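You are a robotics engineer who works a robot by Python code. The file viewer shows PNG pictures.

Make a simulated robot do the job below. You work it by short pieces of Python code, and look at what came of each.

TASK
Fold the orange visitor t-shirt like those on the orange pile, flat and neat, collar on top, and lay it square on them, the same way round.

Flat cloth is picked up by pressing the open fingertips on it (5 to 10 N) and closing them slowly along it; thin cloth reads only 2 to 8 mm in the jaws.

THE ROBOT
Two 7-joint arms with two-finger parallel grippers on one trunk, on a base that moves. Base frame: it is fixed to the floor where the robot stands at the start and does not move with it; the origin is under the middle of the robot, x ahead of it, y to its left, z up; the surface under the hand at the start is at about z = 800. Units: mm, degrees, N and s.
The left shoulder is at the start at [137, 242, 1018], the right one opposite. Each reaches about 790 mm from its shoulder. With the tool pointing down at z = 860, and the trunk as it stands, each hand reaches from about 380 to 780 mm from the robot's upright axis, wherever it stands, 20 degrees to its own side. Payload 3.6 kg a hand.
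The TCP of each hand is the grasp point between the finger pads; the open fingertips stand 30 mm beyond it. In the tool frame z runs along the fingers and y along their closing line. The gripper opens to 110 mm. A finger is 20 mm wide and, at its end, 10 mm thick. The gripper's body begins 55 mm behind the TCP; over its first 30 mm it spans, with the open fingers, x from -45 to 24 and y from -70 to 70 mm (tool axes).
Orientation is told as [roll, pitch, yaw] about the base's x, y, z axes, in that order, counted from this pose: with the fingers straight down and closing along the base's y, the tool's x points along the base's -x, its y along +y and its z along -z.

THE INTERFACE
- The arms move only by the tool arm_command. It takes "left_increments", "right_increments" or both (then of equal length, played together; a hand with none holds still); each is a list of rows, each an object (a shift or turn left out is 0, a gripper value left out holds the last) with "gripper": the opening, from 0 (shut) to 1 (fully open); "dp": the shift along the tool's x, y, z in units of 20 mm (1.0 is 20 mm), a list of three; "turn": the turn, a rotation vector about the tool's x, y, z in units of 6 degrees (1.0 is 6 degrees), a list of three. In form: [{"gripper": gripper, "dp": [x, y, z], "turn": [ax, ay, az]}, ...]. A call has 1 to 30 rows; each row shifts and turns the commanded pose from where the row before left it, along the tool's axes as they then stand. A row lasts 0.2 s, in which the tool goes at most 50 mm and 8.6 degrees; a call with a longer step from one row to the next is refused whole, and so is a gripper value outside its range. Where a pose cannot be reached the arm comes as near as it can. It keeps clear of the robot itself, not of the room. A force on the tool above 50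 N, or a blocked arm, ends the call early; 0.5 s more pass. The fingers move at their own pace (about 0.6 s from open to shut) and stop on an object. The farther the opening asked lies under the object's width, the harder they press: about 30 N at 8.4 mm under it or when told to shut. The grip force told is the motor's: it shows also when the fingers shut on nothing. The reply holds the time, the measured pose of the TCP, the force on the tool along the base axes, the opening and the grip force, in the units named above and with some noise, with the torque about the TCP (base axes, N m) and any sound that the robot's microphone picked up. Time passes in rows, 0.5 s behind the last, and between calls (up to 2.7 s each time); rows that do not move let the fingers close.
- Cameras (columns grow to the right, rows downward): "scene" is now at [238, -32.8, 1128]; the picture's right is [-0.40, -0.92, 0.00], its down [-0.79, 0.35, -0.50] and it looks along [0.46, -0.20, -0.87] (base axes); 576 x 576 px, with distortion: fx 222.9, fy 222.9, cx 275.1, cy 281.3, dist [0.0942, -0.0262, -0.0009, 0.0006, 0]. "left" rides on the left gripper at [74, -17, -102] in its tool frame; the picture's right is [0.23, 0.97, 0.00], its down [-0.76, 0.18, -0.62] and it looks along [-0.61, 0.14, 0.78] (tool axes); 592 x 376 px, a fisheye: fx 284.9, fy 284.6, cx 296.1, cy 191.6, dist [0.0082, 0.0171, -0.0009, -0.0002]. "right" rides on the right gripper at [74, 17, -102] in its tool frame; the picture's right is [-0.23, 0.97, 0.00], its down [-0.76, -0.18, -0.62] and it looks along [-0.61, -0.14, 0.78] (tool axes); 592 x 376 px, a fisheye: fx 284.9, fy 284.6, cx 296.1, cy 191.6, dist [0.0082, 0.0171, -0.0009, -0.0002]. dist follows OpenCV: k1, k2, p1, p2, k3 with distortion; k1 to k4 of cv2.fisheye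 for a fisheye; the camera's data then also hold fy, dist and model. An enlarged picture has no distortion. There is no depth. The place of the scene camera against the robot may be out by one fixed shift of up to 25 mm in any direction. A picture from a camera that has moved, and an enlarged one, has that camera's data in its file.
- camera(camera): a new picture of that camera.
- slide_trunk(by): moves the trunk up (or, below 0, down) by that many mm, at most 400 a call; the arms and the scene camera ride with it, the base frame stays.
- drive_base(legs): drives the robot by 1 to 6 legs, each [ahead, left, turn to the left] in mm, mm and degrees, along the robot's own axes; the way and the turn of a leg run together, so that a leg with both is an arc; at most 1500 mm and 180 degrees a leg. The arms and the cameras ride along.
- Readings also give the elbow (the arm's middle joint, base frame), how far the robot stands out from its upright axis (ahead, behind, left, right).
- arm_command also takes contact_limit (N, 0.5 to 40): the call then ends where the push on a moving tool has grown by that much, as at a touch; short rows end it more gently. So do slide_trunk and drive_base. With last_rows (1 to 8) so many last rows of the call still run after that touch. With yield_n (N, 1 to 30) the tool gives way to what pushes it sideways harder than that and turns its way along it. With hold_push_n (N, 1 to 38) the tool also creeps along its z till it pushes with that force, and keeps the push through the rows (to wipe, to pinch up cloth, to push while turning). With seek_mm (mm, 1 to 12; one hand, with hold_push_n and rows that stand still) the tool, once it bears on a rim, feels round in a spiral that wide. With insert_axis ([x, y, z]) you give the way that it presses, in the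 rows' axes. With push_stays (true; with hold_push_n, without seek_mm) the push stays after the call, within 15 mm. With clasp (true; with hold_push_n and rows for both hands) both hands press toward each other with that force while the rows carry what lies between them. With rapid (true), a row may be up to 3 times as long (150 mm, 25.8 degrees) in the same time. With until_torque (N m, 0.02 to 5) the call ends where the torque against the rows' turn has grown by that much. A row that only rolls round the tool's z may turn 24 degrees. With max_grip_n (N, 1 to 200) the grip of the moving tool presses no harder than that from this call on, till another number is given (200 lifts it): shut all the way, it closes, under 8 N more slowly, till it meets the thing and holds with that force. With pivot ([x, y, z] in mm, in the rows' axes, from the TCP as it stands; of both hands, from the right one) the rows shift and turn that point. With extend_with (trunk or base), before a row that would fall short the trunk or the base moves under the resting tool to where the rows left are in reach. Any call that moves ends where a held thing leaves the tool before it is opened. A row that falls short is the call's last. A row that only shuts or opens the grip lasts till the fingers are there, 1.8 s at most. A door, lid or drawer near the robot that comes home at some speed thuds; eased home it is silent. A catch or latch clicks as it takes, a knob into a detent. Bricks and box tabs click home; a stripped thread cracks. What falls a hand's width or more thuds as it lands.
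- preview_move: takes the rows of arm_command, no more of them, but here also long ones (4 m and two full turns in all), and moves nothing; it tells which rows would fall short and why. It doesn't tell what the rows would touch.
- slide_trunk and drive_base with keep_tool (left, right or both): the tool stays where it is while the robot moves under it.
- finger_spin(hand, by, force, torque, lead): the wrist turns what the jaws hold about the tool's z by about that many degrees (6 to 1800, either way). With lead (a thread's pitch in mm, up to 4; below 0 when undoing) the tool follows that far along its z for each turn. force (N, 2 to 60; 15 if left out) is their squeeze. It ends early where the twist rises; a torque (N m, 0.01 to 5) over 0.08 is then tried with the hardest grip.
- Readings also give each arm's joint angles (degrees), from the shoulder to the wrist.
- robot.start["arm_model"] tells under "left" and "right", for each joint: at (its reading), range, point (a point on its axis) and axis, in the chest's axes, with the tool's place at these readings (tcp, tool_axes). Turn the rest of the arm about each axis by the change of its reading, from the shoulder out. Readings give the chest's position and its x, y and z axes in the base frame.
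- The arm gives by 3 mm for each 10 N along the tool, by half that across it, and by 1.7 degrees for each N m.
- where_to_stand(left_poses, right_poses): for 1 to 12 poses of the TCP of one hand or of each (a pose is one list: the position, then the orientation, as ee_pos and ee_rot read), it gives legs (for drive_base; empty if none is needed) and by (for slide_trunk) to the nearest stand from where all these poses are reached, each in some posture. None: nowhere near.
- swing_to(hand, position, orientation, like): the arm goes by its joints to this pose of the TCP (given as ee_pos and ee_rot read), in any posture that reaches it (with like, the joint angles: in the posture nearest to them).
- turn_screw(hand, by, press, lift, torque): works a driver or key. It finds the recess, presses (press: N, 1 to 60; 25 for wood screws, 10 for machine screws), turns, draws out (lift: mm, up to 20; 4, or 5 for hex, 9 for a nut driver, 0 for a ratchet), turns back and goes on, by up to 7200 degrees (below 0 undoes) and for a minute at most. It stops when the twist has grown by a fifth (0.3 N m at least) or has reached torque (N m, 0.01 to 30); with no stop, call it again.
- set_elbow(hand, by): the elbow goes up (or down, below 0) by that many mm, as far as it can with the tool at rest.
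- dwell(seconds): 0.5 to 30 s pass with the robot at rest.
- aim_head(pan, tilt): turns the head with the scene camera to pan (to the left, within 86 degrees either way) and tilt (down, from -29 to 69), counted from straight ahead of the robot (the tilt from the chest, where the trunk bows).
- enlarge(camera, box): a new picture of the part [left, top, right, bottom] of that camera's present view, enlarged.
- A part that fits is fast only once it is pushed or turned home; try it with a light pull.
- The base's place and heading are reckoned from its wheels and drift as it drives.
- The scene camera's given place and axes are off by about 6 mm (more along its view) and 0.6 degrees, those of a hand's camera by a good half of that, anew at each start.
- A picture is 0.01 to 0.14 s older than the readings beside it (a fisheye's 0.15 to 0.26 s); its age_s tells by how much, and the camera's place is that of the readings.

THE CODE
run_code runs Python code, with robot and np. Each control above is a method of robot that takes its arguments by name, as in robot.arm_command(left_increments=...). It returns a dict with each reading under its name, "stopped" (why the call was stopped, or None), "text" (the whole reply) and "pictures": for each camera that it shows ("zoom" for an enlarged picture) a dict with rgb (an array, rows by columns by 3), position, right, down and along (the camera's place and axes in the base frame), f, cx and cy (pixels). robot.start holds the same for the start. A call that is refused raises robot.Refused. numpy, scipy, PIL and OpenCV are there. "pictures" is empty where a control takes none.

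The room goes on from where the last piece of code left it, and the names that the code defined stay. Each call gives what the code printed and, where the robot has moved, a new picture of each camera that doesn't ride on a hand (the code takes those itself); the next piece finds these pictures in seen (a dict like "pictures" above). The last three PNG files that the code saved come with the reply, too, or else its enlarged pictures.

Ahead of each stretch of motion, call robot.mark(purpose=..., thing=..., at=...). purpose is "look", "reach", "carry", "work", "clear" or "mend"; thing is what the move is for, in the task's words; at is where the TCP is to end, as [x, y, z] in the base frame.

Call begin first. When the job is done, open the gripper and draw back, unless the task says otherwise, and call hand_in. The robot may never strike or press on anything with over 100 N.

Request:
begin()

```text
The code runs in /workdir/runs/start0.
time_s: 0.0
left_ee_pos: [514.7, 198.5, 1044.4]
left_ee_rot: [0.0, 0.2, 0.5]
left_contact_force: [0.0, 0.0, 0.0]
left_torque: [0.0, 0.0, 0.0]
left_width: 110.0
left_finger_force: 0.0
left_joint angles: [146.9, 40.5, -100.9, 98.1, 163.9, -124.5, 101.7]
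left_elbow: [343.0, 421.7, 1170.9]
right_ee_pos: [429.1, -205.4, 1039.6]
right_ee_rot: [-0.3, -0.1, 0.4]
right_contact_force: [0.0, 0.0, 0.0]
right_torque: [0.0, 0.0, 0.0]
right_width: 110.0
right_finger_force: 0.1
right_joint angles: [141.0, 49.5, -84.9, 117.4, -106.8, 133.6, -156.5]
right_elbow: [327.0, -460.0, 1139.0]
trunk travel left (down, up): [-138.0, 625.0]
robot x, y, heading: [-2.5, 0.2, 0.1]
stands out: [570.0, 270.0, 490.0, 530.0]
chest position: [118.9, 0.0, 1024.2]
chest axes: [[0.9444, 0.0, -0.3288], [0.0, 1.0, 0.0], [0.3288, 0.0, 0.9444]]
head pan, tilt: [-23.6, 60.0]
at 0 s; pictures: scene
```

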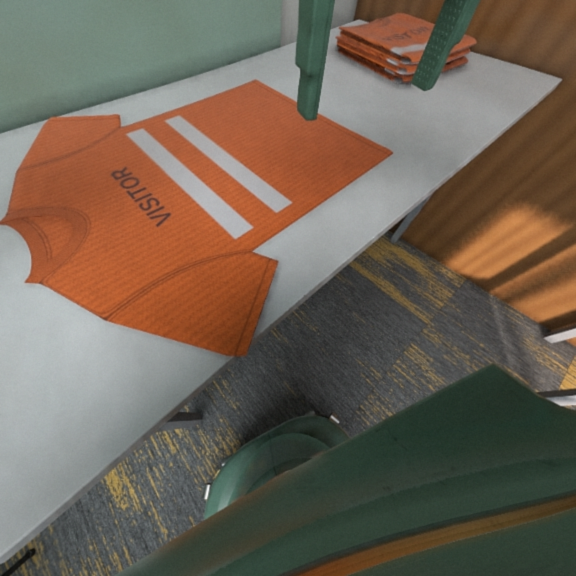

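```python
import numpy as np, cv2
from PIL import Image
print(robot.start.keys())
for k,v in robot.start.items():
    if k not in('pictures','text'): print(k,v)
p=robot.start['pictures']['scene']
print({k:v for k,v in p.items() if k!='rgb'})
z=robot.enlarge(camera='scene',box=[320,0,490,100])
print(z['text'])
print({k:v for k,v in z['pictures']['zoom'].items() if k!='rgb'})
Image.fromarray(z['pictures']['zoom']['rgb']).save('z.png')
l=robot.camera(camera='left');r=robot.camera(camera='right')
Image.fromarray(l['pictures']['left']['rgb']).save('l.png')
Image.fromarray(r['pictures']['right']['rgb']).save('r.png')
print({k:v for k,v in l['pictures']['left'].items() if k!='rgb'})
```

```text
dict_keys(['stopped', 'text', 'time_s', 'left_ee_pos', 'left_ee_rot', 'left_contact_force', 'left_torque', 'left_width', 'left_finger_force', 'left_joint angles', 'left_elbow', 'right_ee_pos', 'right_ee_rot', 'right_contact_force', 'right_torque', 'right_width', 'right_finger_force', 'right_joint angles', 'right_elbow', 'trunk travel left (down, up)', 'robot x, y, heading', 'stands out', 'chest position', 'chest axes', 'head pan, tilt', 'pictures', 'arm_model'])
stopped None
time_s 0.0
left_ee_pos [514.7, 198.5, 1044.4]
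left_ee_rot [0.0, 0.2, 0.5]
left_contact_force [0.0, 0.0, 0.0]
left_torque [0.0, 0.0, 0.0]
left_width 110.0
left_finger_force 0.0
left_joint angles [146.9, 40.5, -100.9, 98.1, 163.9, -124.5, 101.7]
left_elbow [343.0, 421.7, 1170.9]
right_ee_pos [429.1, -205.4, 1039.6]
right_ee_rot [-0.3, -0.1, 0.4]
right_contact_force [0.0, 0.0, 0.0]
right_torque [0.0, 0.0, 0.0]
right_width 110.0
right_finger_force 0.1
right_joint angles [141.0, 49.5, -84.9, 117.4, -106.8, 133.6, -156.5]
right_elbow [327.0, -460.0, 1139.0]
trunk travel left (down, up) [-138.0, 625.0]
robot x, y, heading [-2.5, 0.2, 0.1]
stands out [570.0, 270.0, 490.0, 530.0]
chest position [118.9, 0.0, 1024.2]
chest axes [[0.9444, 0.0, -0.3288], [0.0, 1.0, 0.0], [0.3288, 0.0, 0.9444]]
head pan, tilt [-23.6, 60.0]
arm_model {'left': {'at': [146.9, 40.46, -100.85, 98.12, 163.92, -124.52, 101.69], 'range': [[-66.0, 170.0], [-23.0, 147.0], [-147.0, 147.0], [2.0, 144.0], [-164.0, 164.0], [-164.0, 164.0], [-172.0, 172.0]], 'point': [[19.2, 173.7, 0.1], [19.2, 241.7, 0.1], [58.1, 302.5, 59.8], [163.5, 422.4, 211.6], [218.2, 361.4, 262.9], [304.7, 198.6, 328.9], [322.6, 198.6, 276.9]], 'axis': [[0.0, -1.0, 0.0], [-0.8381, 0.0, 0.5455], [-0.415, -0.6489, -0.6377], [0.7565, 0.1432, -0.6381], [-0.4417, 0.8315, -0.337], [-0.966, 0.1679, 0.1963], [-0.3256, 0.0002, 0.9455]], 'slides': [False, False, False, False, False, False, False], 'tcp': [366.6, 198.6, 149.2], 'tool_axes': [[-0.9455, -0.009, -0.3255], [-0.0084, 1.0, -0.0031], [0.3256, -0.0002, -0.9455]]}, 'right': {'at': [141.01, 49.48, -84.91, 117.44, -106.78, 133.64, -156.49], 'range': [[-66.0, 170.0], [-23.0, 147.0], [-147.0, 147.0], [2.0, 144.0], [-164.0, 164.0], [-164.0, 164.0], [-172.0, 172.0]], 'point': [[19.2, -173.7, 0.1], [19.2, -241.7, 0.1], [57.4, -312.9, 47.4], [158.5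, -460.0, 176.5], [190.5, -385.8, 229.6], [224.4, -204.7, 296.0], [242.5, -205.0, 244.1]], 'axis': [[0.0, -1.0, 0.0], [0.7777, 0.0, -0.6286], [0.4084, -0.7602, 0.5053], [-0.8171, -0.0576, 0.5737], [0.173, 0.9246, 0.3393], [-0.1652, 0.789, -0.5918], [0.3306, -0.0047, -0.9438]], 'slides': [False, False, False, False, False, False, False], 'tcp': [287.2, -205.6, 116.7], 'tool_axes': [[-0.9437, -0.0078, -0.3306], [-0.0058, 1.0, -0.007], [0.3306, -0.0047, -0.9438]]}}
{'position': array([ 238. ,  -32.8, 1128. ]), 'right': array([-4.004e-01, -9.163e-01,  3.000e-04]), 'down': array([-0.7942,  0.3469, -0.499 ]), 'along': array([ 0.4571, -0.2   , -0.8666]), 'f': 222.9, 'cx': 275.1, 'cy': 281.3, 'fy': 222.9, 'dist': array([ 0.0942, -0.0262, -0.0009,  0.0006,  0.    ]), 'model': 'radial', 'age_s': 0.027}
3.66 times; it has an f, cx and cy of its own
{'position': array([ 238. ,  -32.8, 1128. ]), 'right': array([-4.004e-01, -9.163e-01,  3.000e-04]), 'down': array([-0.7942,  0.3469, -0.499 ]), 'along': array([ 0.4571, -0.2   , -0.8666]), 'f': 816.8, 'cx': -151.3, 'cy': 1069.9, 'age_s': 0.027}
{'position': array([ 442.2,  181.2, 1146.2]), 'right': array([-2.371e-01,  9.715e-01,  4.000e-04]), 'down': array([0.7624, 0.1858, 0.6199]), 'along': array([ 0.6022,  0.1473, -0.7847]), 'f': 284.9, 'cx': 296.1, 'cy': 191.6, 'fy': 284.6, 'dist': array([ 0.0082,  0.0171, -0.0009, -0.0002]), 'model': 'fisheye', 'age_s': 0.223}
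at 0 s; pictures: z.png, l.png, r.png
```

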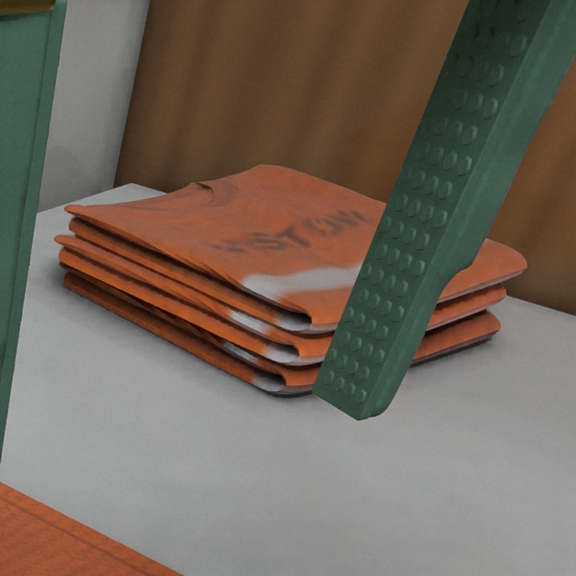

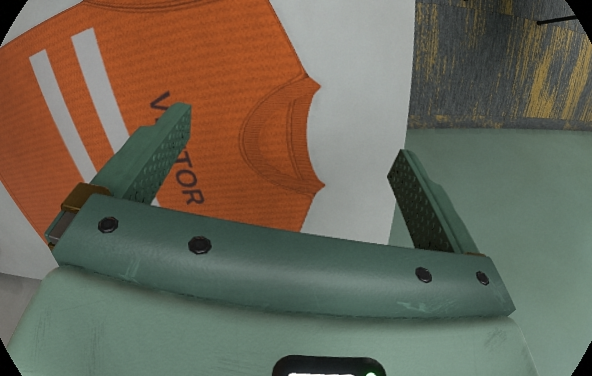

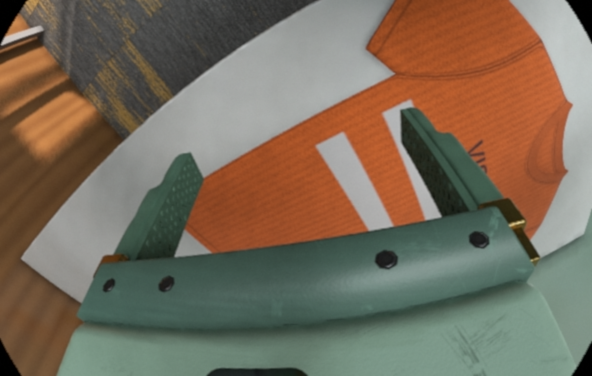

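```python
from scipy.spatial.transform import Rotation as Rot
def proj(p,P):
    P=np.asarray(P,float); d=P-p['position']
    x=d@p['right'];y=d@p['down'];z=d@p['along']
    f=p['f'];fy=p.get('fy',f);m=p.get('model')
    if m=='fisheye':
        r=np.hypot(x,y);th=np.arctan2(r,z);k=p['dist']
        td=th*(1+k[0]*th**2+k[1]*th**4+k[2]*th**6+k[3]*th**8)
        s=td/np.maximum(r,1e-9);u=x*s;v=y*s
        bad=th>1.4
    else:
        zz=np.maximum(z,1e-6);u=x/zz;v=y/zz;bad=z<=0
        if m=='radial':
            k1,k2,p1,p2,k3=p['dist'];r2=u*u+v*v;bad=bad|(r2>3.6)
            c=1+k1*r2+k2*r2**2+k3*r2**3
            u,v=u*c+2*p1*u*v+p2*(r2+2*u*u),v*c+p1*(r2+2*v*v)+2*p2*u*v
    U=np.where(bad,-1e4,u*f+p['cx']);V=np.where(bad,-1e4,v*fy+p['cy'])
    return np.stack([U,V],-1)
def ray(p,uv):
    f=p['f'];fy=p.get('fy',f);m=p.get('model')
    K=np.array([[f,0,p['cx']],[0,fy,p['cy']],[0,0,1.]])
    a=np.array(uv,float).reshape(1,1,2)
    if m=='fisheye': n=cv2.fisheye.undistortPoints(a,K,np.array(p['dist'],float)).ravel()
    elif m=='radial': n=cv2.undistortPointsIter(a,K,np.array(p['dist'],float),None,None,(3,100,1e-9)).ravel()
    else: n=np.array([(uv[0]-p['cx'])/f,(uv[1]-p['cy'])/fy])
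    d=n[0]*p['right']+n[1]*p['down']+p['along'];return d/np.linalg.norm(d)
def back(p,uv,z=800):
    d=ray(p,uv);return p['position']+d*(z-p['position'][2])/d[2]
def tri(obs):
    A=np.zeros((3,3));b=np.zeros(3)
    for p,uv in obs:
        d=ray(p,uv);M=np.eye(3)-np.outer(d,d);A+=M;b+=M@p['position']
    X=np.linalg.solve(A,b)
    return X,[np.round(proj(p,X)-uv,1) for p,uv in obs]
def ortho(p,z=800,xr=(150,1050),yr=(-950,550),s=1.5,grid=100,name=None):
    xs=np.arange(xr[1],xr[0],-s);ys=np.arange(yr[1],yr[0],-s)
    X,Y=np.meshgrid(xs,ys,indexing='ij');P=np.stack([X,Y,np.full_like(X,z)],-1).astype(float)
    uv=proj(p,P).astype(np.float32)
    im=cv2.remap(np.ascontiguousarray(p['rgb']),uv[...,0],uv[...,1],cv2.INTER_CUBIC)
    if grid:
        o=im.copy()
        for x in range(int(np.ceil(xr[0]/grid))*grid,int(xr[1]),grid):
            r=int(round((xr[1]-x)/s));cv2.line(o,(0,r),(o.shape[1],r),(0,255,255),1);cv2.putText(im,str(x),(2,r-2),0,0.4,(255,255,0),1);cv2.putText(o,str(x),(2,r-2),0,0.4,(255,255,0),1)
        for y in range(int(np.ceil(yr[0]/grid))*grid,int(yr[1]),grid):
            c=int(round((yr[1]-y)/s));cv2.line(o,(c,0),(c,o.shape[0]),(0,255,255),1);cv2.putText(im,str(y),(c+2,12),0,0.4,(255,255,0),1);cv2.putText(o,str(y),(c+2,12),0,0.4,(255,255,0),1)
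        im=cv2.addWeighted(im,0.72,o,0.28,0)
    if name: Image.fromarray(im).save(name)
    return im
S0=robot.camera(camera='scene')['pictures']['scene'];L0=l['pictures']['left'];R0=r['pictures']['right']
ortho(S0,name='o1.png');ortho(L0,name='o2.png');ortho(R0,name='o3.png');
```

```text
at 0 s; pictures: o1.png, o2.png, o3.png
```

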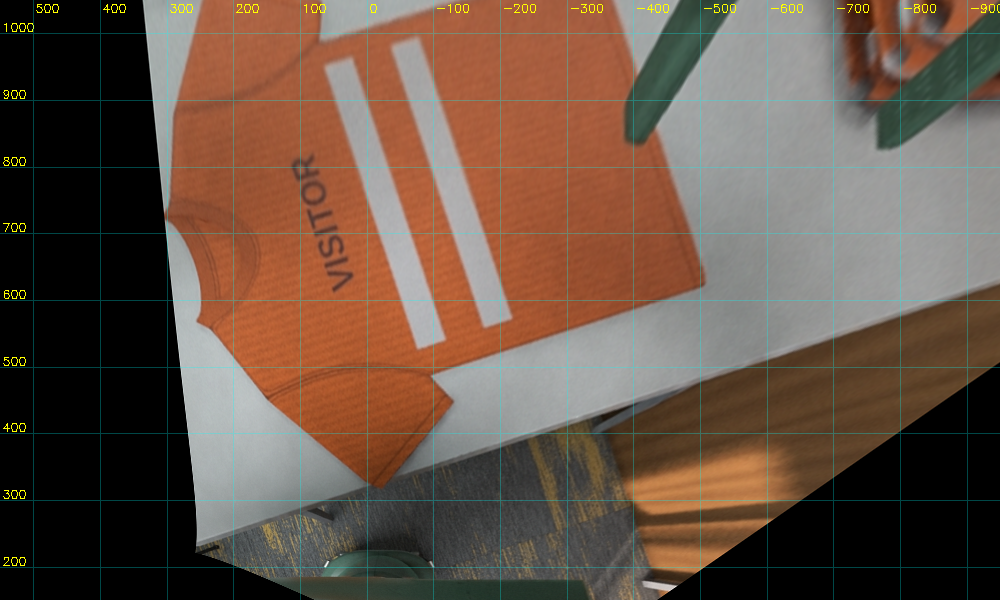

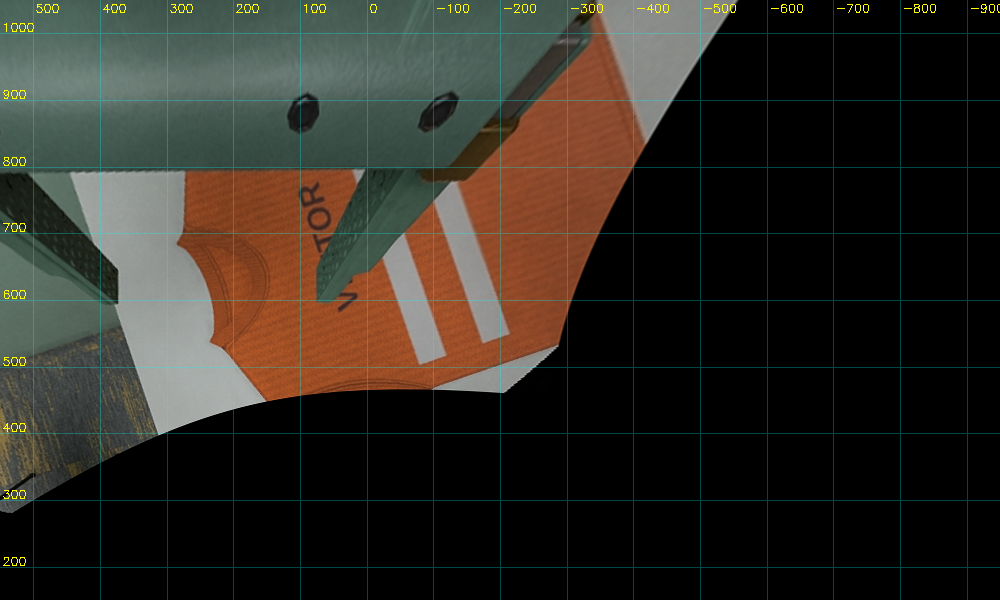

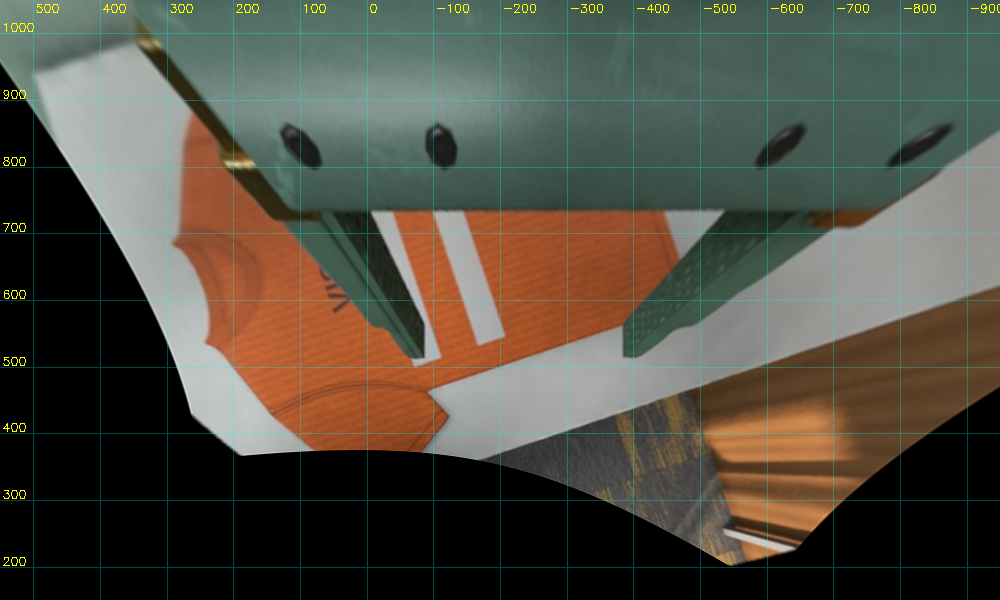

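```python
def zoom(cam,box,name=None):
    z=robot.enlarge(camera=cam,box=list(box))['pictures']['zoom']
    if name: Image.fromarray(z['rgb']).save(name)
    return z
ortho(S0,xr=(150,1450),yr=(-1250,550),s=1.8,name='o1.png')
zp=zoom('scene',[328,0,424,96],'z1.png')
zc=zoom('scene',[0,170,130,300],'z2.png')
```

```text
at 0 s; pictures: o1.png, z1.png, z2.png
```

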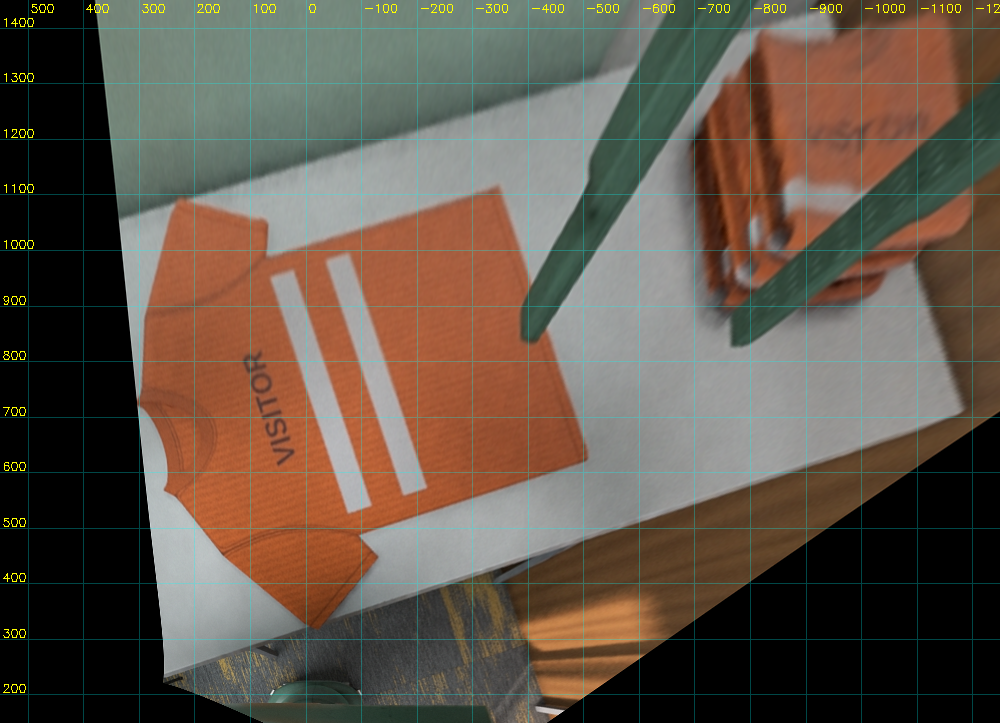

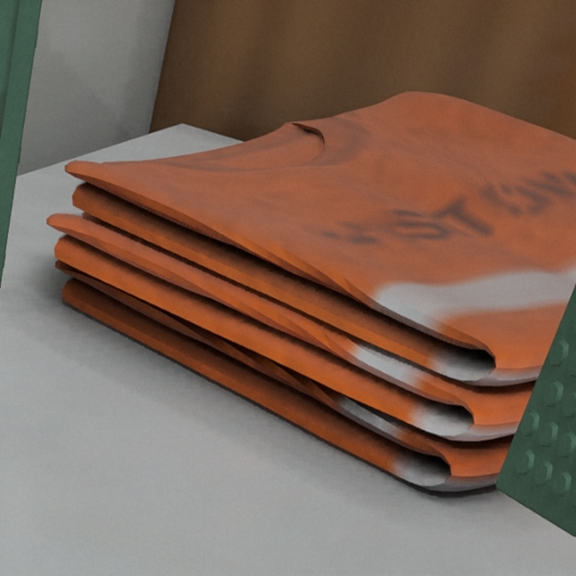

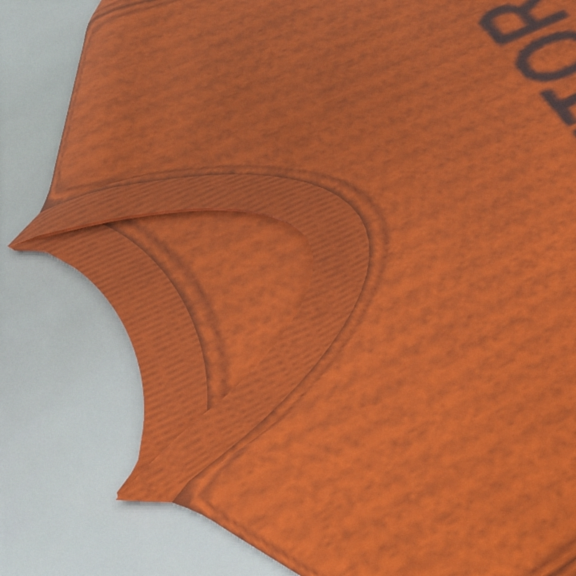

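```python
zs=zoom('scene',[110,90,310,290],'z1.png')
zl=zoom('left',[10,10,350,230],'z2.png')
zr=zoom('right',[300,20,592,220],'z3.png')
for z in (zs,zl,zr): print(z['rgb'].shape,{k:v for k,v in z.items() if k!='rgb'})
```

```text
(576, 576, 3) {'position': array([ 238. ,  -32.8, 1128. ]), 'right': array([-4.004e-01, -9.163e-01,  3.000e-04]), 'down': array([-0.7942,  0.3469, -0.499 ]), 'along': array([ 0.4571, -0.2   , -0.8666]), 'f': 663.1, 'cx': 472.2, 'cy': 544.8, 'age_s': 0.027}
(592, 592, 3) {'position': array([ 442.2,  181.2, 1146.2]), 'right': array([-2.371e-01,  9.715e-01,  4.000e-04]), 'down': array([0.7624, 0.1858, 0.6199]), 'along': array([ 0.6022,  0.1473, -0.7847]), 'f': 250.2, 'cx': 536.5, 'cy': 536.5, 'age_s': 0.223}
(592, 592, 3) {'position': array([ 353.9, -188.8, 1140.9]), 'right': array([ 0.2186,  0.9758, -0.0048]), 'down': array([ 0.7624, -0.1678,  0.625 ]), 'along': array([ 0.6091, -0.1403, -0.7806]), 'f': 257.5, 'cx': 39.6, 'cy': 552.0, 'age_s': 0.186}
at 0 s; pictures: z1.png, z2.png, z3.png
```

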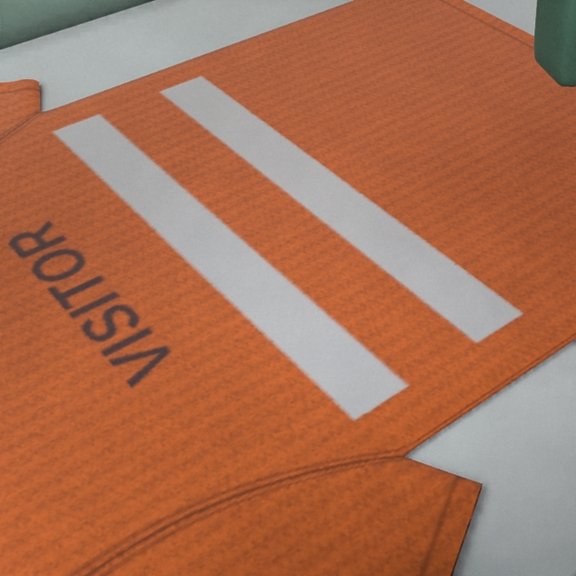

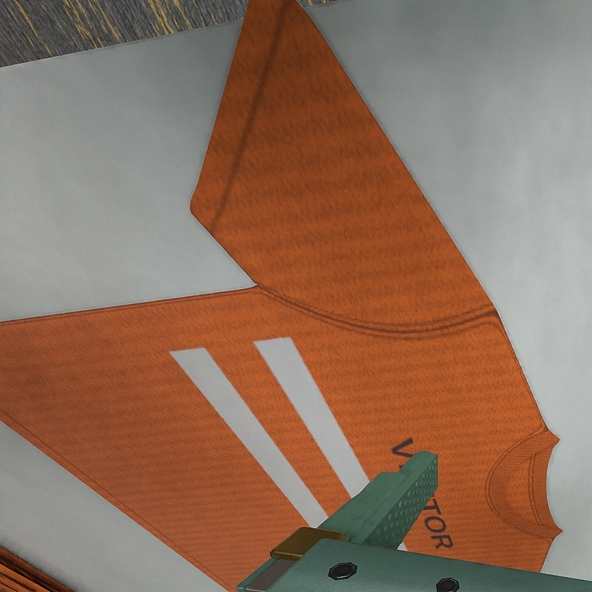

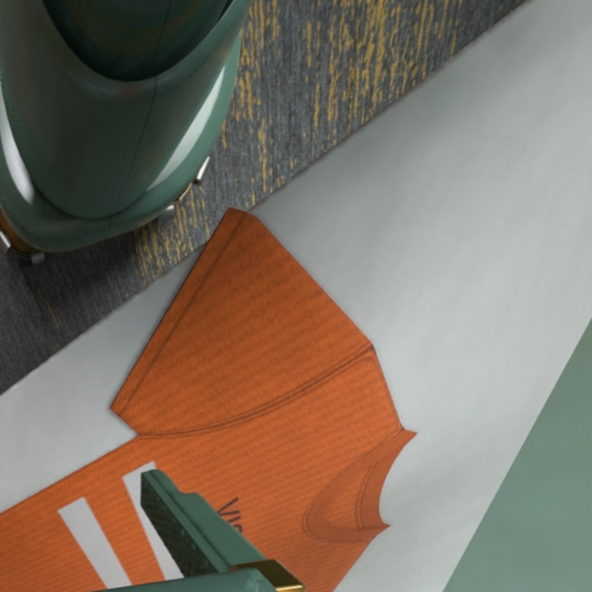

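```python
F={'s1a':((354,419),(290,337),(153,461)),'s1b':((409,386),(254,341),(122,476)),'s2a':((476,342),(205,348),(84,498)),'s2b':((523,314),(169,352),(57,511)),
'pit':((405,456),(257,287),(137,434)),'slv':((482,484),(191,208),(110,407)),'shd':(None,(495,311),(373,345)),'cn':((119,497),(560,438),(417,433)),'cf':((9,246),(563,532),(390,526))}
PT={}
for k,(a,b,c) in F.items():
    X,e=tri([(zl,b),(zr,c)]);PT[k]=X
    sc=zc if k in('cn','cf') else zs
    print(k,X.round(1),e,back(zl,b,803).round(0),back(zr,c,803).round(0),None if a is None else back(sc,a,803).round(0))
from scipy.optimize import least_squares
def res(x):
    o=[]
    for k,(a,b,c) in F.items():
        if a is None: continue
        sc=dict(zc if k in('cn','cf') else zs);sc['position']=sc['position']+x
        o+=list(proj(sc,PT[k])-a)
    return np.array(o)
s=least_squares(res,np.zeros(3));print(s.x,res(s.x).round(1))
```

```text
s1a [501.1 -72.7 806.1] [array([ 0.3, -1.7]), array([-0.2,  1.4])] [503. -76. 803.] [501. -71. 803.] [524. -76. 803.]
s1b [ 513.9 -112.1  804.9] [array([ 0.3, -2. ]), array([-0.1,  1.6])] [ 516. -115.  803.] [ 513. -111.  803.] [ 536. -118.  803.]
s2a [ 534.  -165.8  805.9] [array([ 0.3, -1.1]), array([-0. ,  0.8])] [ 536. -170.  803.] [ 534. -165.  803.] [ 556. -175.  803.]
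s2b [ 547.5 -207.3  804.5] [array([ 0.4, -1.3]), array([-0.,  1.])] [ 549. -210.  803.] [ 547. -207.  803.] [ 568. -216.  803.]
pit [465.4 -92.5 802.7] [array([ 0.1, -3.7]), array([-0.4,  2.7])] [468. -94. 803.] [462. -92. 803.] [483. -95. 803.]
slv [ 425.8 -123.9  806.5] [array([-0.2, -2. ]), array([-0.2,  1.3])] [ 427. -127.  803.] [ 425. -123.  803.] [ 445. -130.  803.]
shd [428.4 136.  807.5] [array([ 0.8, -2.8]), array([-1.9,  3. ])] [431. 135. 803.] [427. 141. 803.] None
cn [533.9 235.9 806.6] [array([ 0.2, -0.5]), array([-0.4,  0.6])] [536. 236. 803.] [535. 240. 803.] [564. 252. 803.]
cf [682.4 286.9 805.4] [array([ 0.2, -0.5]), array([-0.1,  0.6])] [685. 288. 803.] [684. 290. 803.] [719. 304. 803.]
[ -8.58098915   1.22303464 -14.99526662] [-0.4 -2.2 -1.4 -1.9 -2.3 -4.6 -1.1 -5.6  1.2 -2.7  0.6 -1.3  2.4  6.2
 -0.7  4.3]
at 0 s; pictures: none, as the robot has not moved
```

```python
def adj(p,x):
    q=dict(p);B=np.stack([p['right'],p['down'],p['along']],1)
    Rr=Rot.from_rotvec(np.radians(x[3:6])).as_matrix();B2=B@Rr
    q['right'],q['down'],q['along']=B2.T
    q['position']=p['position']+x[:3]
    return q
def res(x):
    o=[]
    for k,(a,b,c) in F.items():
        if a is None: continue
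        sc=adj(zc if k in('cn','cf') else zs,x)
        o+=list((back(sc,a,805.5)-PT[k])[:2]/1.5)
    return np.r_[o,x[:3]/15,x[3:]/0.5]
s=least_squares(res,np.zeros(6));print(s.x,res(s.x).round(1));CAL=s.x
S0c=adj(S0,CAL)
for uv in [(0,558),(130,446),(250,345),(400,220),(561,78)]: print('near edge',back(S0c,uv,802).round(0))
for uv in [(0,133),(140,91),(280,47),(358,19)]: print('far edge',back(S0c,uv,802).round(0))
for n,uv in dict(hn=(392,152),hf=(256,80),fs1=(51,117),fs2=(119,115),fpit=(121,127),fsh=(16,172),ns1=(243,356),ns2=(278,261),npit=(252,252),nsh=(106,319)).items(): print(n,back(S0c,uv,805).round(0))
```

```text
[-10.13212933   2.19554611 -15.74866907   0.56740477   0.12425942
  -0.52794815] [ 0.5 -0.1  0.2 -0.5 -0.1 -0.6 -1.   0.4 -1.2  0.8  1.3 -0.5  0.8  0.4
 -0.5  0.  -0.7  0.1 -1.   1.1  0.2 -1.1]
near edge [226. 237. 802.]
near edge [267. 121. 802.]
near edge [315. -33. 802.]
near edge [ 426. -371.  802.]
near edge [  709. -1171.   802.]
far edge [1005.  323.  802.]
far edge [1120.    2.  802.]
far edge [1286. -505.  802.]
far edge [1432. -927.  802.]
hn [ 604. -484.  805.]
hf [1069. -330.  805.]
fs1 [1036.  218.  805.]
fs2 [997.  68. 805.]
fpit [938.  70. 805.]
fsh [828. 274. 805.]
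ns1 [305. -20. 805.]
ns2 [ 428. -124.  805.]
npit [463. -90. 805.]
nsh [429. 137. 805.]
at 0 s; pictures: none, as the robot has not moved
```

```python
TH=18.9
def T2B(P):
    P=np.asarray(P,float);c,s=np.cos(np.radians(TH)),np.sin(np.radians(TH))
    return np.stack([P[...,0]*c-P[...,1]*s,P[...,0]*s+P[...,1]*c,P[...,2]],-1)
def B2T(P):
    P=np.asarray(P,float);c,s=np.cos(np.radians(TH)),np.sin(np.radians(TH))
    return np.stack([P[...,0]*c+P[...,1]*s,-P[...,0]*s+P[...,1]*c,P[...,2]],-1)
def orthoT(p,z=805,xr=(230,1100),yr=(-800,200),s=1.0,grid=50,name=None):
    xs=np.arange(xr[1],xr[0],-s);ys=np.arange(yr[1],yr[0],-s)
    X,Y=np.meshgrid(xs,ys,indexing='ij');P=T2B(np.stack([X,Y,np.full_like(X,z)],-1).astype(float))
    if not isinstance(p,(list,tuple)): p=[p]
    im=None
    for q in p:
        uv=proj(q,P).astype(np.float32)
        i2=cv2.remap(np.ascontiguousarray(q['rgb']),uv[...,0],uv[...,1],cv2.INTER_CUBIC)
        h,w=q['rgb'].shape[:2];ok=(uv[...,0]>1)&(uv[...,0]<w-2)&(uv[...,1]>1)&(uv[...,1]<h-2)
        if im is None: im=i2
        else: im[ok]=i2[ok]
    if grid:
        o=im.copy()
        for x in range(int(np.ceil(xr[0]/grid))*grid,int(xr[1]),grid):
            r=int(round((xr[1]-x)/s));cv2.line(o,(0,r),(o.shape[1],r),(0,255,255),1)
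            for i in(im,o):cv2.putText(i,str(x),(2,r-2),0,0.38,(0,0,255),1)
        for y in range(int(np.ceil(yr[0]/grid))*grid,int(yr[1]),grid):
            c=int(round((yr[1]-y)/s));cv2.line(o,(c,0),(c,o.shape[0]),(0,255,255),1)
            for i in(im,o):cv2.putText(i,str(y),(c+2,12),0,0.38,(0,0,255),1)
        im=cv2.addWeighted(im,0.78,o,0.22,0)
    if name: Image.fromarray(im).save(name)
    return im
orthoT(S0c,name='o1.png')
zp2=adj(zoom('scene',[325,0,485,100]),CAL)
orthoT(zp2,z=870,xr=(500,1100),yr=(-1400,-850),s=0.8,name='o2.png')
zp_=adj(zp,CAL)
for n,uv in dict(botfar=(64,300),botnear=(420,490),topfarL=(68,168),topfarR=(408,92),topnearL=(495,368)).items():
    print(n,[B2T(back(zp_,uv,z)).round(0) for z in (804,850,860,870,880)])
```

```text
botfar [array([  880., -1009.,   804.]), array([ 779., -874.,  850.]), array([ 757., -845.,  860.]), array([ 735., -815.,  870.]), array([ 713., -786.,  880.])]
botnear [array([ 599., -949.,  804.]), array([ 540., -823.,  850.]), array([ 528., -795.,  860.]), array([ 515., -768.,  870.]), array([ 502., -740.,  880.])]
topfarL [array([ 1032., -1194.,   804.]), array([  909., -1031.,   850.]), array([ 882., -996.,  860.]), array([ 855., -960.,  870.]), array([ 829., -925.,  880.])]
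topfarR [array([  981., -1517.,   804.]), array([  866., -1306.,   850.]), array([  840., -1260.,   860.]), array([  815., -1214.,   870.]), array([  790., -1168.,   880.])]
topnearL [array([  658., -1113.,   804.]), array([ 591., -962.,  850.]), array([ 576., -929.,  860.]), array([ 562., -896.,  870.]), array([ 547., -864.,  880.])]
at 0 s; pictures: o1.png, o2.png
```

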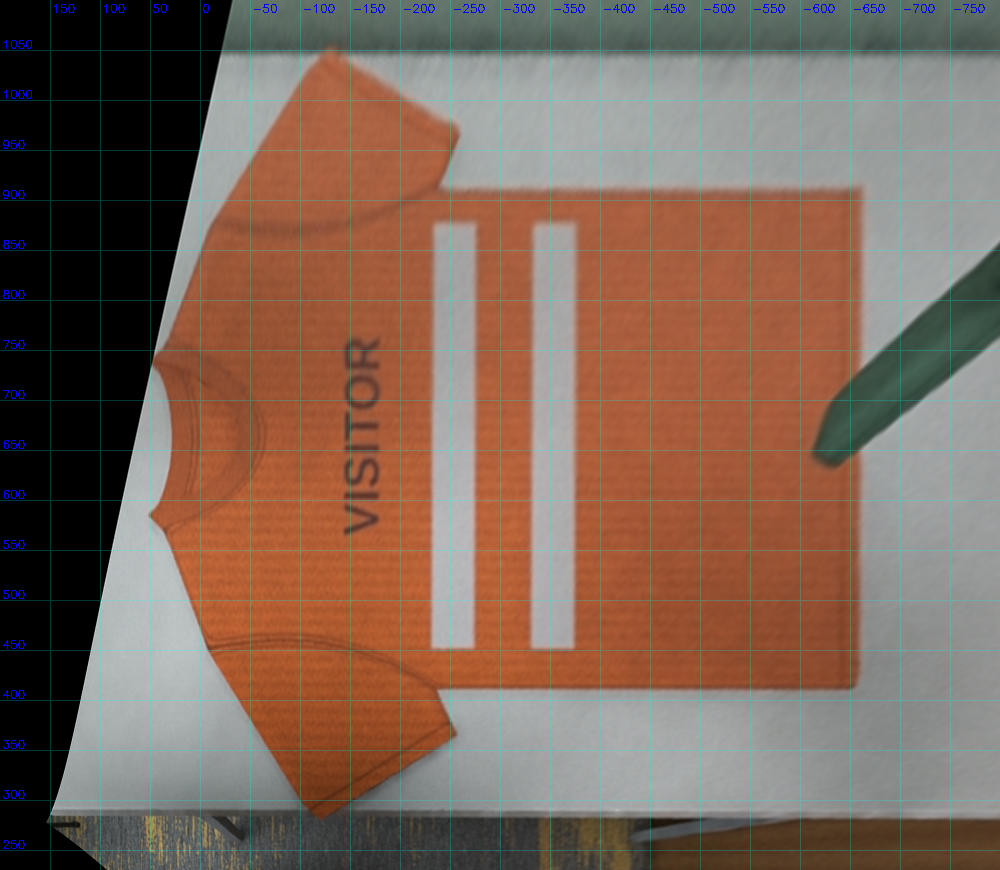

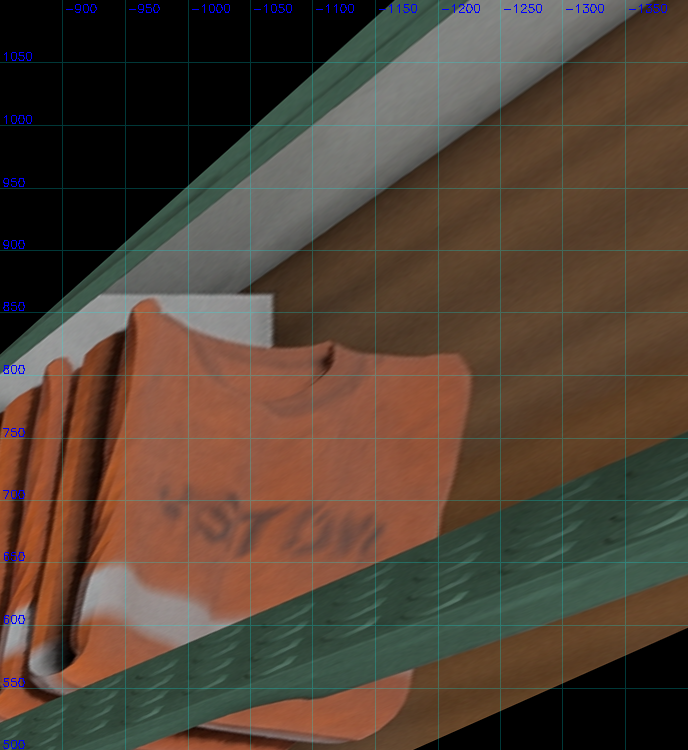

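```python
for n,uv in dict(leg1=(200,415),leg2=(395,240),wall1=(405,243),wall2=(545,325),white=(550,340),white2=(540,395),basefront=(270,427),baseL=(207,492),baseR=(336,420)).items():
    print(n,B2T(back(S0c,uv,0)).round(0),B2T(back(S0c,uv,200)).round(0))
print('corner',B2T(back(S0c,(561,78),802)).round(0),B2T(back(S0c,(358,19),802)).round(0))
robot.mark(purpose='look',thing='orange pile and the floor beside the table',at=[429,-205,1040])
r=robot.aim_head(pan=-62,tilt=42);print(r['text'])
```

```text
leg1 [416. 119.   0.] [378.  79. 200.]
leg2 [  405. -1316.     0.] [  369. -1098.   200.]
wall1 [  350. -1339.     0.] [  324. -1117.   200.]
wall2 [ -378. -1362.     0.] [ -273. -1135.   200.]
white [ -419. -1297.     0.] [ -307. -1082.   200.]
white2 [ -472. -1005.     0.] [-350. -842.  200.]
basefront [188. -69.   0.] [191. -75. 200.]
baseL [200. 220.   0.] [201. 162. 200.]
baseR [  24. -288.    0.] [  57. -255.  200.]
corner [  292. -1337.   802.] [ 1054. -1340.   802.]
time_s: 1.4
left_ee_pos: [514.5, 198.9, 1044.8]
left_ee_rot: [0.0, 0.3, 0.5]
left_contact_force: [-0.2, -0.1, 0.1]
left_torque: [0.01, -0.03, 0.01]
left_width: 110.0
left_finger_force: 0.1
left_joint angles: [147.0, 40.5, -100.9, 98.1, 164.0, -124.6, 101.7]
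left_elbow: [343.1, 423.0, 1171.1]
right_ee_pos: [428.9, -205.8, 1039.6]
right_ee_rot: [-0.3, 0.0, 0.4]
right_contact_force: [0.0, 0.0, 0.1]
right_torque: [0.0, -0.01, -0.01]
right_width: 110.0
right_finger_force: 0.1
right_joint angles: [141.0, 49.6, -84.9, 117.5, -106.8, 133.7, -156.5]
right_elbow: [326.0, -459.9, 1139.0]
trunk travel left (down, up): [-138.0, 625.0]
robot x, y, heading: [-2.5, 0.2, 0.1]
stands out: [570.0, 270.0, 490.0, 530.0]
chest position: [118.9, 0.0, 1024.2]
chest axes: [[0.9444, 0.0, -0.3288], [0.0, 1.0, 0.0], [0.3288, 0.0, 0.9444]]
head pan, tilt: [-62.0, 42.1]
at 1 s; pictures: scene
```

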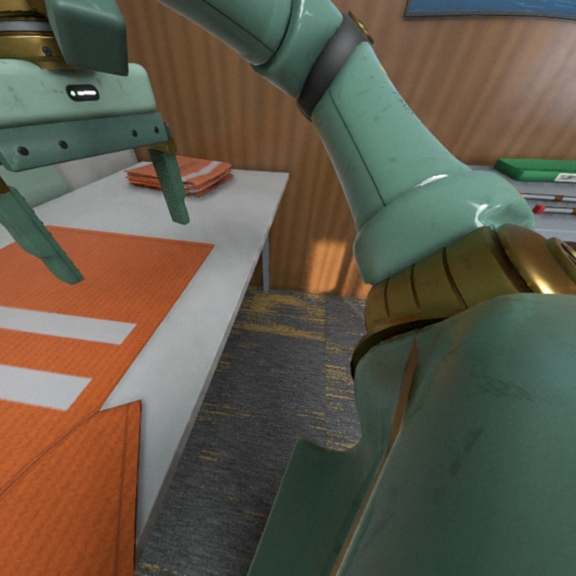

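```python
AM=robot.start['arm_model'];ST=dict(r)
R_ref=np.array([[-1,0,0],[0,1,0],[0,0,-1.]]).T
def rpy2R(e): return Rot.from_euler('xyz',e,degrees=True).as_matrix()@R_ref
def R2rpy(R): return Rot.from_matrix(R@R_ref.T).as_euler('xyz',degrees=True)
def fk(h,q,full=False):
    m=AM[h];Rm=np.eye(3);t=np.zeros(3);pts=[];axs=[]
    for i in range(7):
        ax=np.array(m['axis'][i]);ax=ax/np.linalg.norm(ax);p=np.array(m['point'][i])
        pts.append(Rm@p+t);axs.append(Rm@ax)
        Ri=Rot.from_rotvec(ax*np.radians(q[i]-m['at'][i])).as_matrix()
        t=Rm@(p-Ri@p)+t;Rm=Rm@Ri
    P=Rm@np.array(m['tcp'])+t;Rt=Rm@np.array(m['tool_axes']).T
    return (P,Rt,np.array(pts),np.array(axs)) if full else (P,Rt)
CH0=(np.array([121.4,0,1024.2]),np.array(ST['chest axes']).T)
def ik(h,P,R,q0,ch=CH0,iters=60):
    c,C=ch;Pc=C.T@(np.array(P)-c);Rc=C.T@R;q=np.array(q0,float);lim=np.array(AM[h]['range'])
    for it in range(iters):
        p,Rt,pts,axs=fk(h,q,True)
        e=np.r_[Pc-p,200*Rot.from_matrix(Rc@Rt.T).as_rotvec()]
        if np.linalg.norm(e)<0.3 and it>3:break
        J=np.r_[np.cross(axs,p-pts).T,200*axs.T]
        mid=lim.mean(1);half=(lim[:,1]-lim[:,0])/2;u=(q-mid)/half
        w=1/(1+30*np.abs(u)**12)
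        JW=J*w;Ji=JW.T@np.linalg.inv(JW@J.T+100*np.eye(6))
        dq=Ji@e+(np.eye(7)-Ji@J)@(-0.04*u**7)
        dq*=min(1,0.25/np.abs(dq).max());q=np.clip(q+np.degrees(dq),lim[:,0],lim[:,1])
    p,Rt,pts,axs=fk(h,q,True);e=np.r_[Pc-p,200*Rot.from_matrix(Rc@Rt.T).as_rotvec()]
    return q,np.linalg.norm(e),(C@pts.T).T+c
def ori(yaw,lean=0):  # lean>0: fingers point away from the robot (+x), about the y axis
    return Rot.from_euler('y',-lean,degrees=True).as_matrix()@rpy2R([0,0,yaw])
for h in('left','right'):
    p,Rt=fk(h,ST[h+'_joint angles']);print(h,CH0[1]@p+CH0[0],R2rpy(CH0[1]@Rt))
for h,sg in(('left',1),('right',-1)):
  for yaw in(-90,90):
    q=np.array(ST[h+'_joint angles']);P0=np.array(ST[h+'_ee_pos'])
    print(h,yaw)
    for t in np.linspace(0,1,12): q,e,pts=ik(h,P0*(1-t)+t*np.array([522,310*sg,900]),ori(yaw*t),q)
    prev=np.array([522,310*sg,900,0.])
    for w in([522,310*sg,833,0],[680,310*sg,1080,0],[400,310*sg,840,-20],[680,310*sg,833,0],[420,310*sg,1080,0],[680,310*sg,840,20]):
        w=np.array(w,float)
        for t in np.linspace(0,1,6):
            x=prev*(1-t)+t*w;q,e,pts=ik(h,x[:3],ori(yaw,x[3]),q)
        prev=w;print('  ',w,q.round(0),round(e,1),pts[3].round(0))
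```

```text
left [ 516.58019848  199.07294713 1045.05529984] [0.01126827 0.17910134 0.54217723]
right [ 430.75896209 -206.18905833 1039.86209915] [-0.26228558 -0.08079601  0.3711285 ]
left -90
   [522. 310. 833.   0.] [ 115.   63.  -96.  111.  126. -107.   -8.] 0.0 [ 308.  505. 1032.]
   [ 680.  310. 1080.    0.] [ 134.   17.  -87.   22.  155. -154.  -19.] 0.9 [ 418.  306. 1146.]
   [400. 310. 840. -20.] [ 133.   68. -117.  124.  148. -114.    0.] 0.1 [ 273.  522. 1061.]
   [680. 310. 833.   0.] [ 116.   36. -103.   62.  131. -102.  -33.] 0.0 [ 407.  403. 1044.]
   [ 420.  310. 1080.    0.] [ 170.   61. -118.  113.  164. -135.    9.] 64.1 [ 236.  503. 1162.]
   [680. 310. 840.  20.] [ 119.   48. -104.   86.  107.  -80.  -28.] 0.0 [ 367.  456. 1049.]
left 90
   [522. 310. 833.   0.] [ 142.   57. -131.  111.  127.  -86.  161.] 0.3 [ 310.  490. 1105.]
   [ 680.  310. 1080.    0.] [ 134.   16.  -90.   21.  157. -153.  159.] 1.1 [ 418.  302. 1148.]
   [400. 310. 840. -20.] [ 151.   62. -140.  124.  146. -100.  169.] 0.6 [ 276.  509. 1110.]
   [680. 310. 833.   0.] [ 123.   34. -117.   62.  137.  -95.  142.] 0.0 [ 407.  396. 1068.]
   [ 420.  310. 1080.    0.] [ 170.   59. -129.  114.  164. -127.  172.] 88.0 [ 243.  498. 1166.]
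   [680. 310. 840.  20.] [ 131.   45. -123.   86.  113.  -68.  148.] 0.1 [ 368.  443. 1090.]
right -90
   [ 522. -310.  833.    0.] [ 114.   63.  -96.  111. -122.  107.  -76.] 0.0 [ 309. -505. 1031.]
   [ 680. -310. 1080.    0.] [ 140.   16. -120.   23. -114.  141. -140.] 0.4 [ 411. -304. 1161.]
   [ 400. -310.  840.  -20.] [ 123.   70. -106.  124. -112.  119.  -76.] 0.0 [ 272. -524. 1043.]
   [ 680. -310.  833.    0.] [ 116.   36. -102.   62. -114.  103.  -98.] 0.0 [ 407. -404. 1042.]
   [ 420. -310. 1080.    0.] [ 160.   63. -101.  112. -115.  148.  -96.] 0.2 [ 250. -507. 1143.]
   [ 680. -310.  840.   20.] [ 113.   49.  -95.   86. -125.   85.  -76.] 0.0 [ 366. -458. 1029.]
right 90
   [ 522. -310.  833.    0.] [ 155.   50. -147.  118.  -95.   65. -172.] 226.3 [ 306. -470. 1154.]
   [ 680. -310. 1080.    0.] [ 148.   33. -121.   59.  -90.  112. -172.] 401.0 [ 362. -392. 1180.]
   [ 400. -310.  840.  -20.] [ 157.   59. -147.  130.  -93.   89. -172.] 252.4 [ 274. -501. 1131.]
   [ 680. -310.  833.    0.] [ 132.   39. -129.   79.  -90.   74. -172.] 307.7 [ 384. -421. 1099.]
   [ 420. -310. 1080.    0.] [ 170.   60. -121.  120.  -97.  125. -172.] 311.7 [ 239. -499. 1166.]
   [ 680. -310.  840.   20.] [ 147.   36. -147.   97.  -96.   37. -172.] 193.4 [ 361. -412. 1160.]
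at 1 s; pictures: none, as the robot has not moved
```

```python
za=zoom('right',[100,0,476,376],'z1.png')
zb=zoom('left',[108,0,484,376],'z2.png')
for z in (za,zb): print({k:v for k,v in z.items() if k!='rgb'})
zq=adj(zoom('scene',[120,120,240,240],'z3.png'),CAL)
print(robot.where_to_stand(left_poses=[list(T2B([872,-1048,1230]))+list(R2rpy(Rot.from_euler('z',TH-10,degrees=True).as_matrix()@ori(-90,60)))],right_poses=[list(T2B([843,-1216,1230]))+list(R2rpy(Rot.from_euler('z',TH-10,degrees=True).as_matrix()@ori(-90,60)))]))
```

```text
{'position': array([ 353.8, -189.2, 1140.9]), 'right': array([ 0.2187,  0.9758, -0.0048]), 'down': array([ 0.7628, -0.1679,  0.6245]), 'along': array([ 0.6085, -0.1403, -0.781 ]), 'f': 315.0, 'cx': 313.4, 'cy': 303.8, 'age_s': 0.168}
{'position': array([ 442.1,  181.6, 1146.7]), 'right': array([-2.372e-01,  9.715e-01,  5.000e-04]), 'down': array([0.7628, 0.1858, 0.6194]), 'along': array([ 0.6017,  0.1474, -0.7851]), 'f': 318.6, 'cx': 296.0, 'cy': 303.6, 'age_s': 0.239}
{'stopped': None, 'text': 'legs: [[525.0, -900.0, 0.0], [0.0, 0.0, 15.0]]\nby: 200.0', 'legs': [[525.0, -900.0, 0.0], [0.0, 0.0, 15.0]], 'by': 200.0, 'pictures': {}}
at 1 s; pictures: scene, z1.png, z2.png, z3.png
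```

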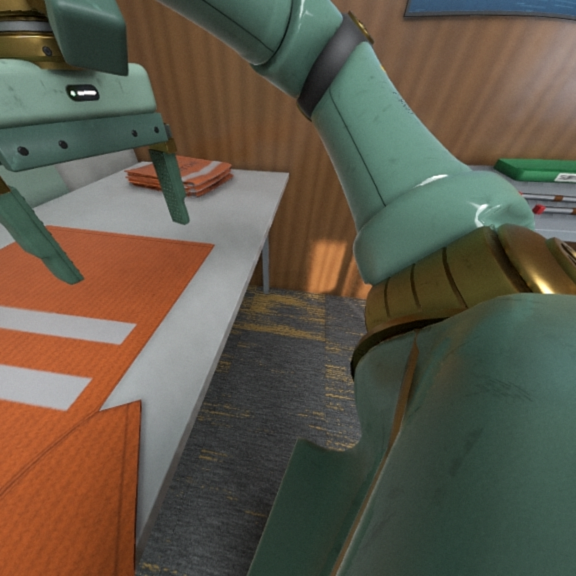

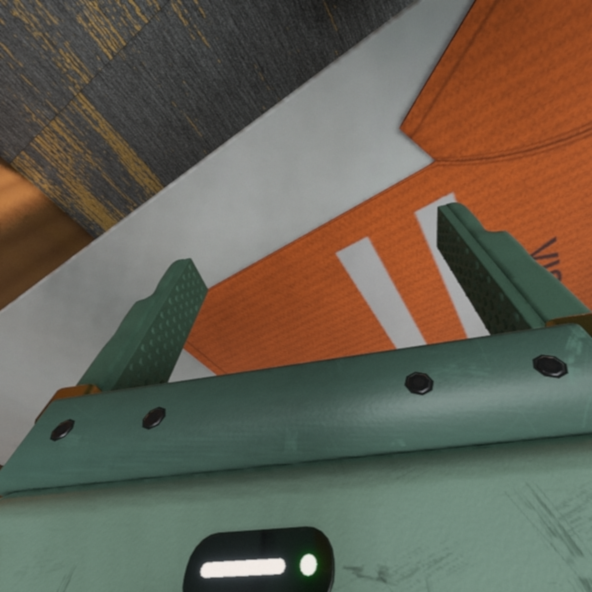

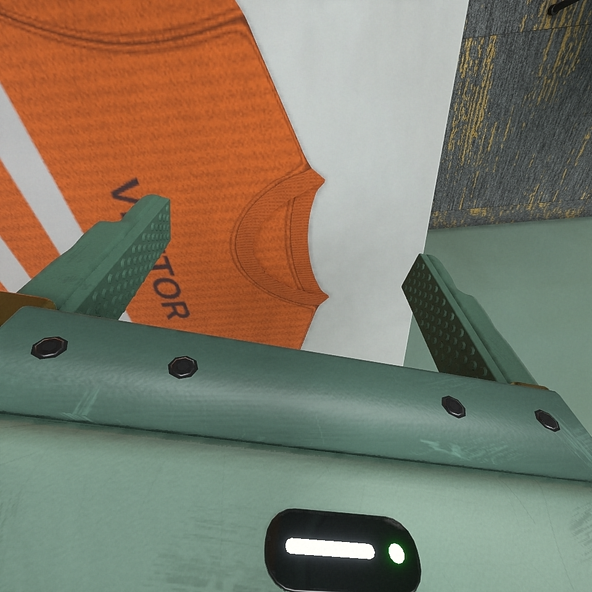

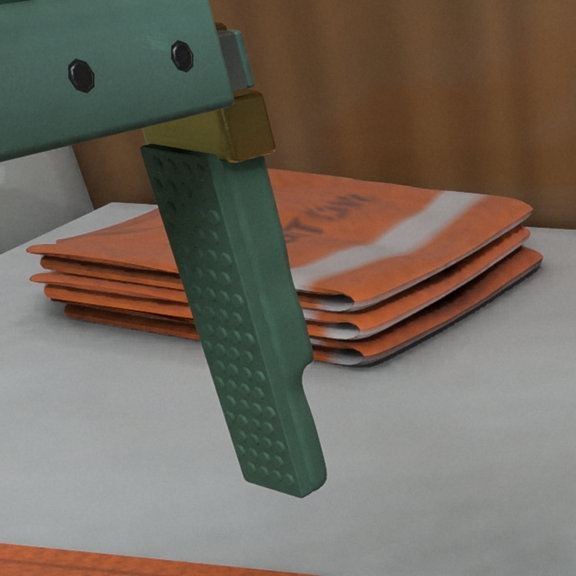

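```python
za=zoom('right',[380,0,560,120],'z1.png')
zb=zoom('left',[30,0,250,150],'z2.png')
for z in (za,zb): print({k:v for k,v in z.items() if k!='rgb'})
S1=adj(robot.camera(camera='scene')['pictures']['scene'],np.r_[CAL[:3],CAL[3:]])
print(S1['position'])
orthoT(S1,xr=(0,1100),yr=(-1400,0),s=1.5,grid=100,name='o1.png');
```

```text
{'position': array([ 353.8, -189.2, 1140.9]), 'right': array([ 0.2187,  0.9758, -0.0048]), 'down': array([ 0.7628, -0.1679,  0.6245]), 'along': array([ 0.6085, -0.1403, -0.781 ]), 'f': 451.8, 'cx': -140.1, 'cy': 621.6, 'age_s': 0.168}
{'position': array([ 442.1,  181.6, 1146.7]), 'right': array([-2.372e-01,  9.715e-01,  5.000e-04]), 'down': array([0.7628, 0.1858, 0.6194]), 'along': array([ 0.6017,  0.1474, -0.7851]), 'f': 399.2, 'cx': 657.4, 'cy': 562.5, 'age_s': 0.239}
[ 202.66787067  -91.80445389 1142.05133093]
at 1 s; pictures: z1.png, z2.png, o1.png
```

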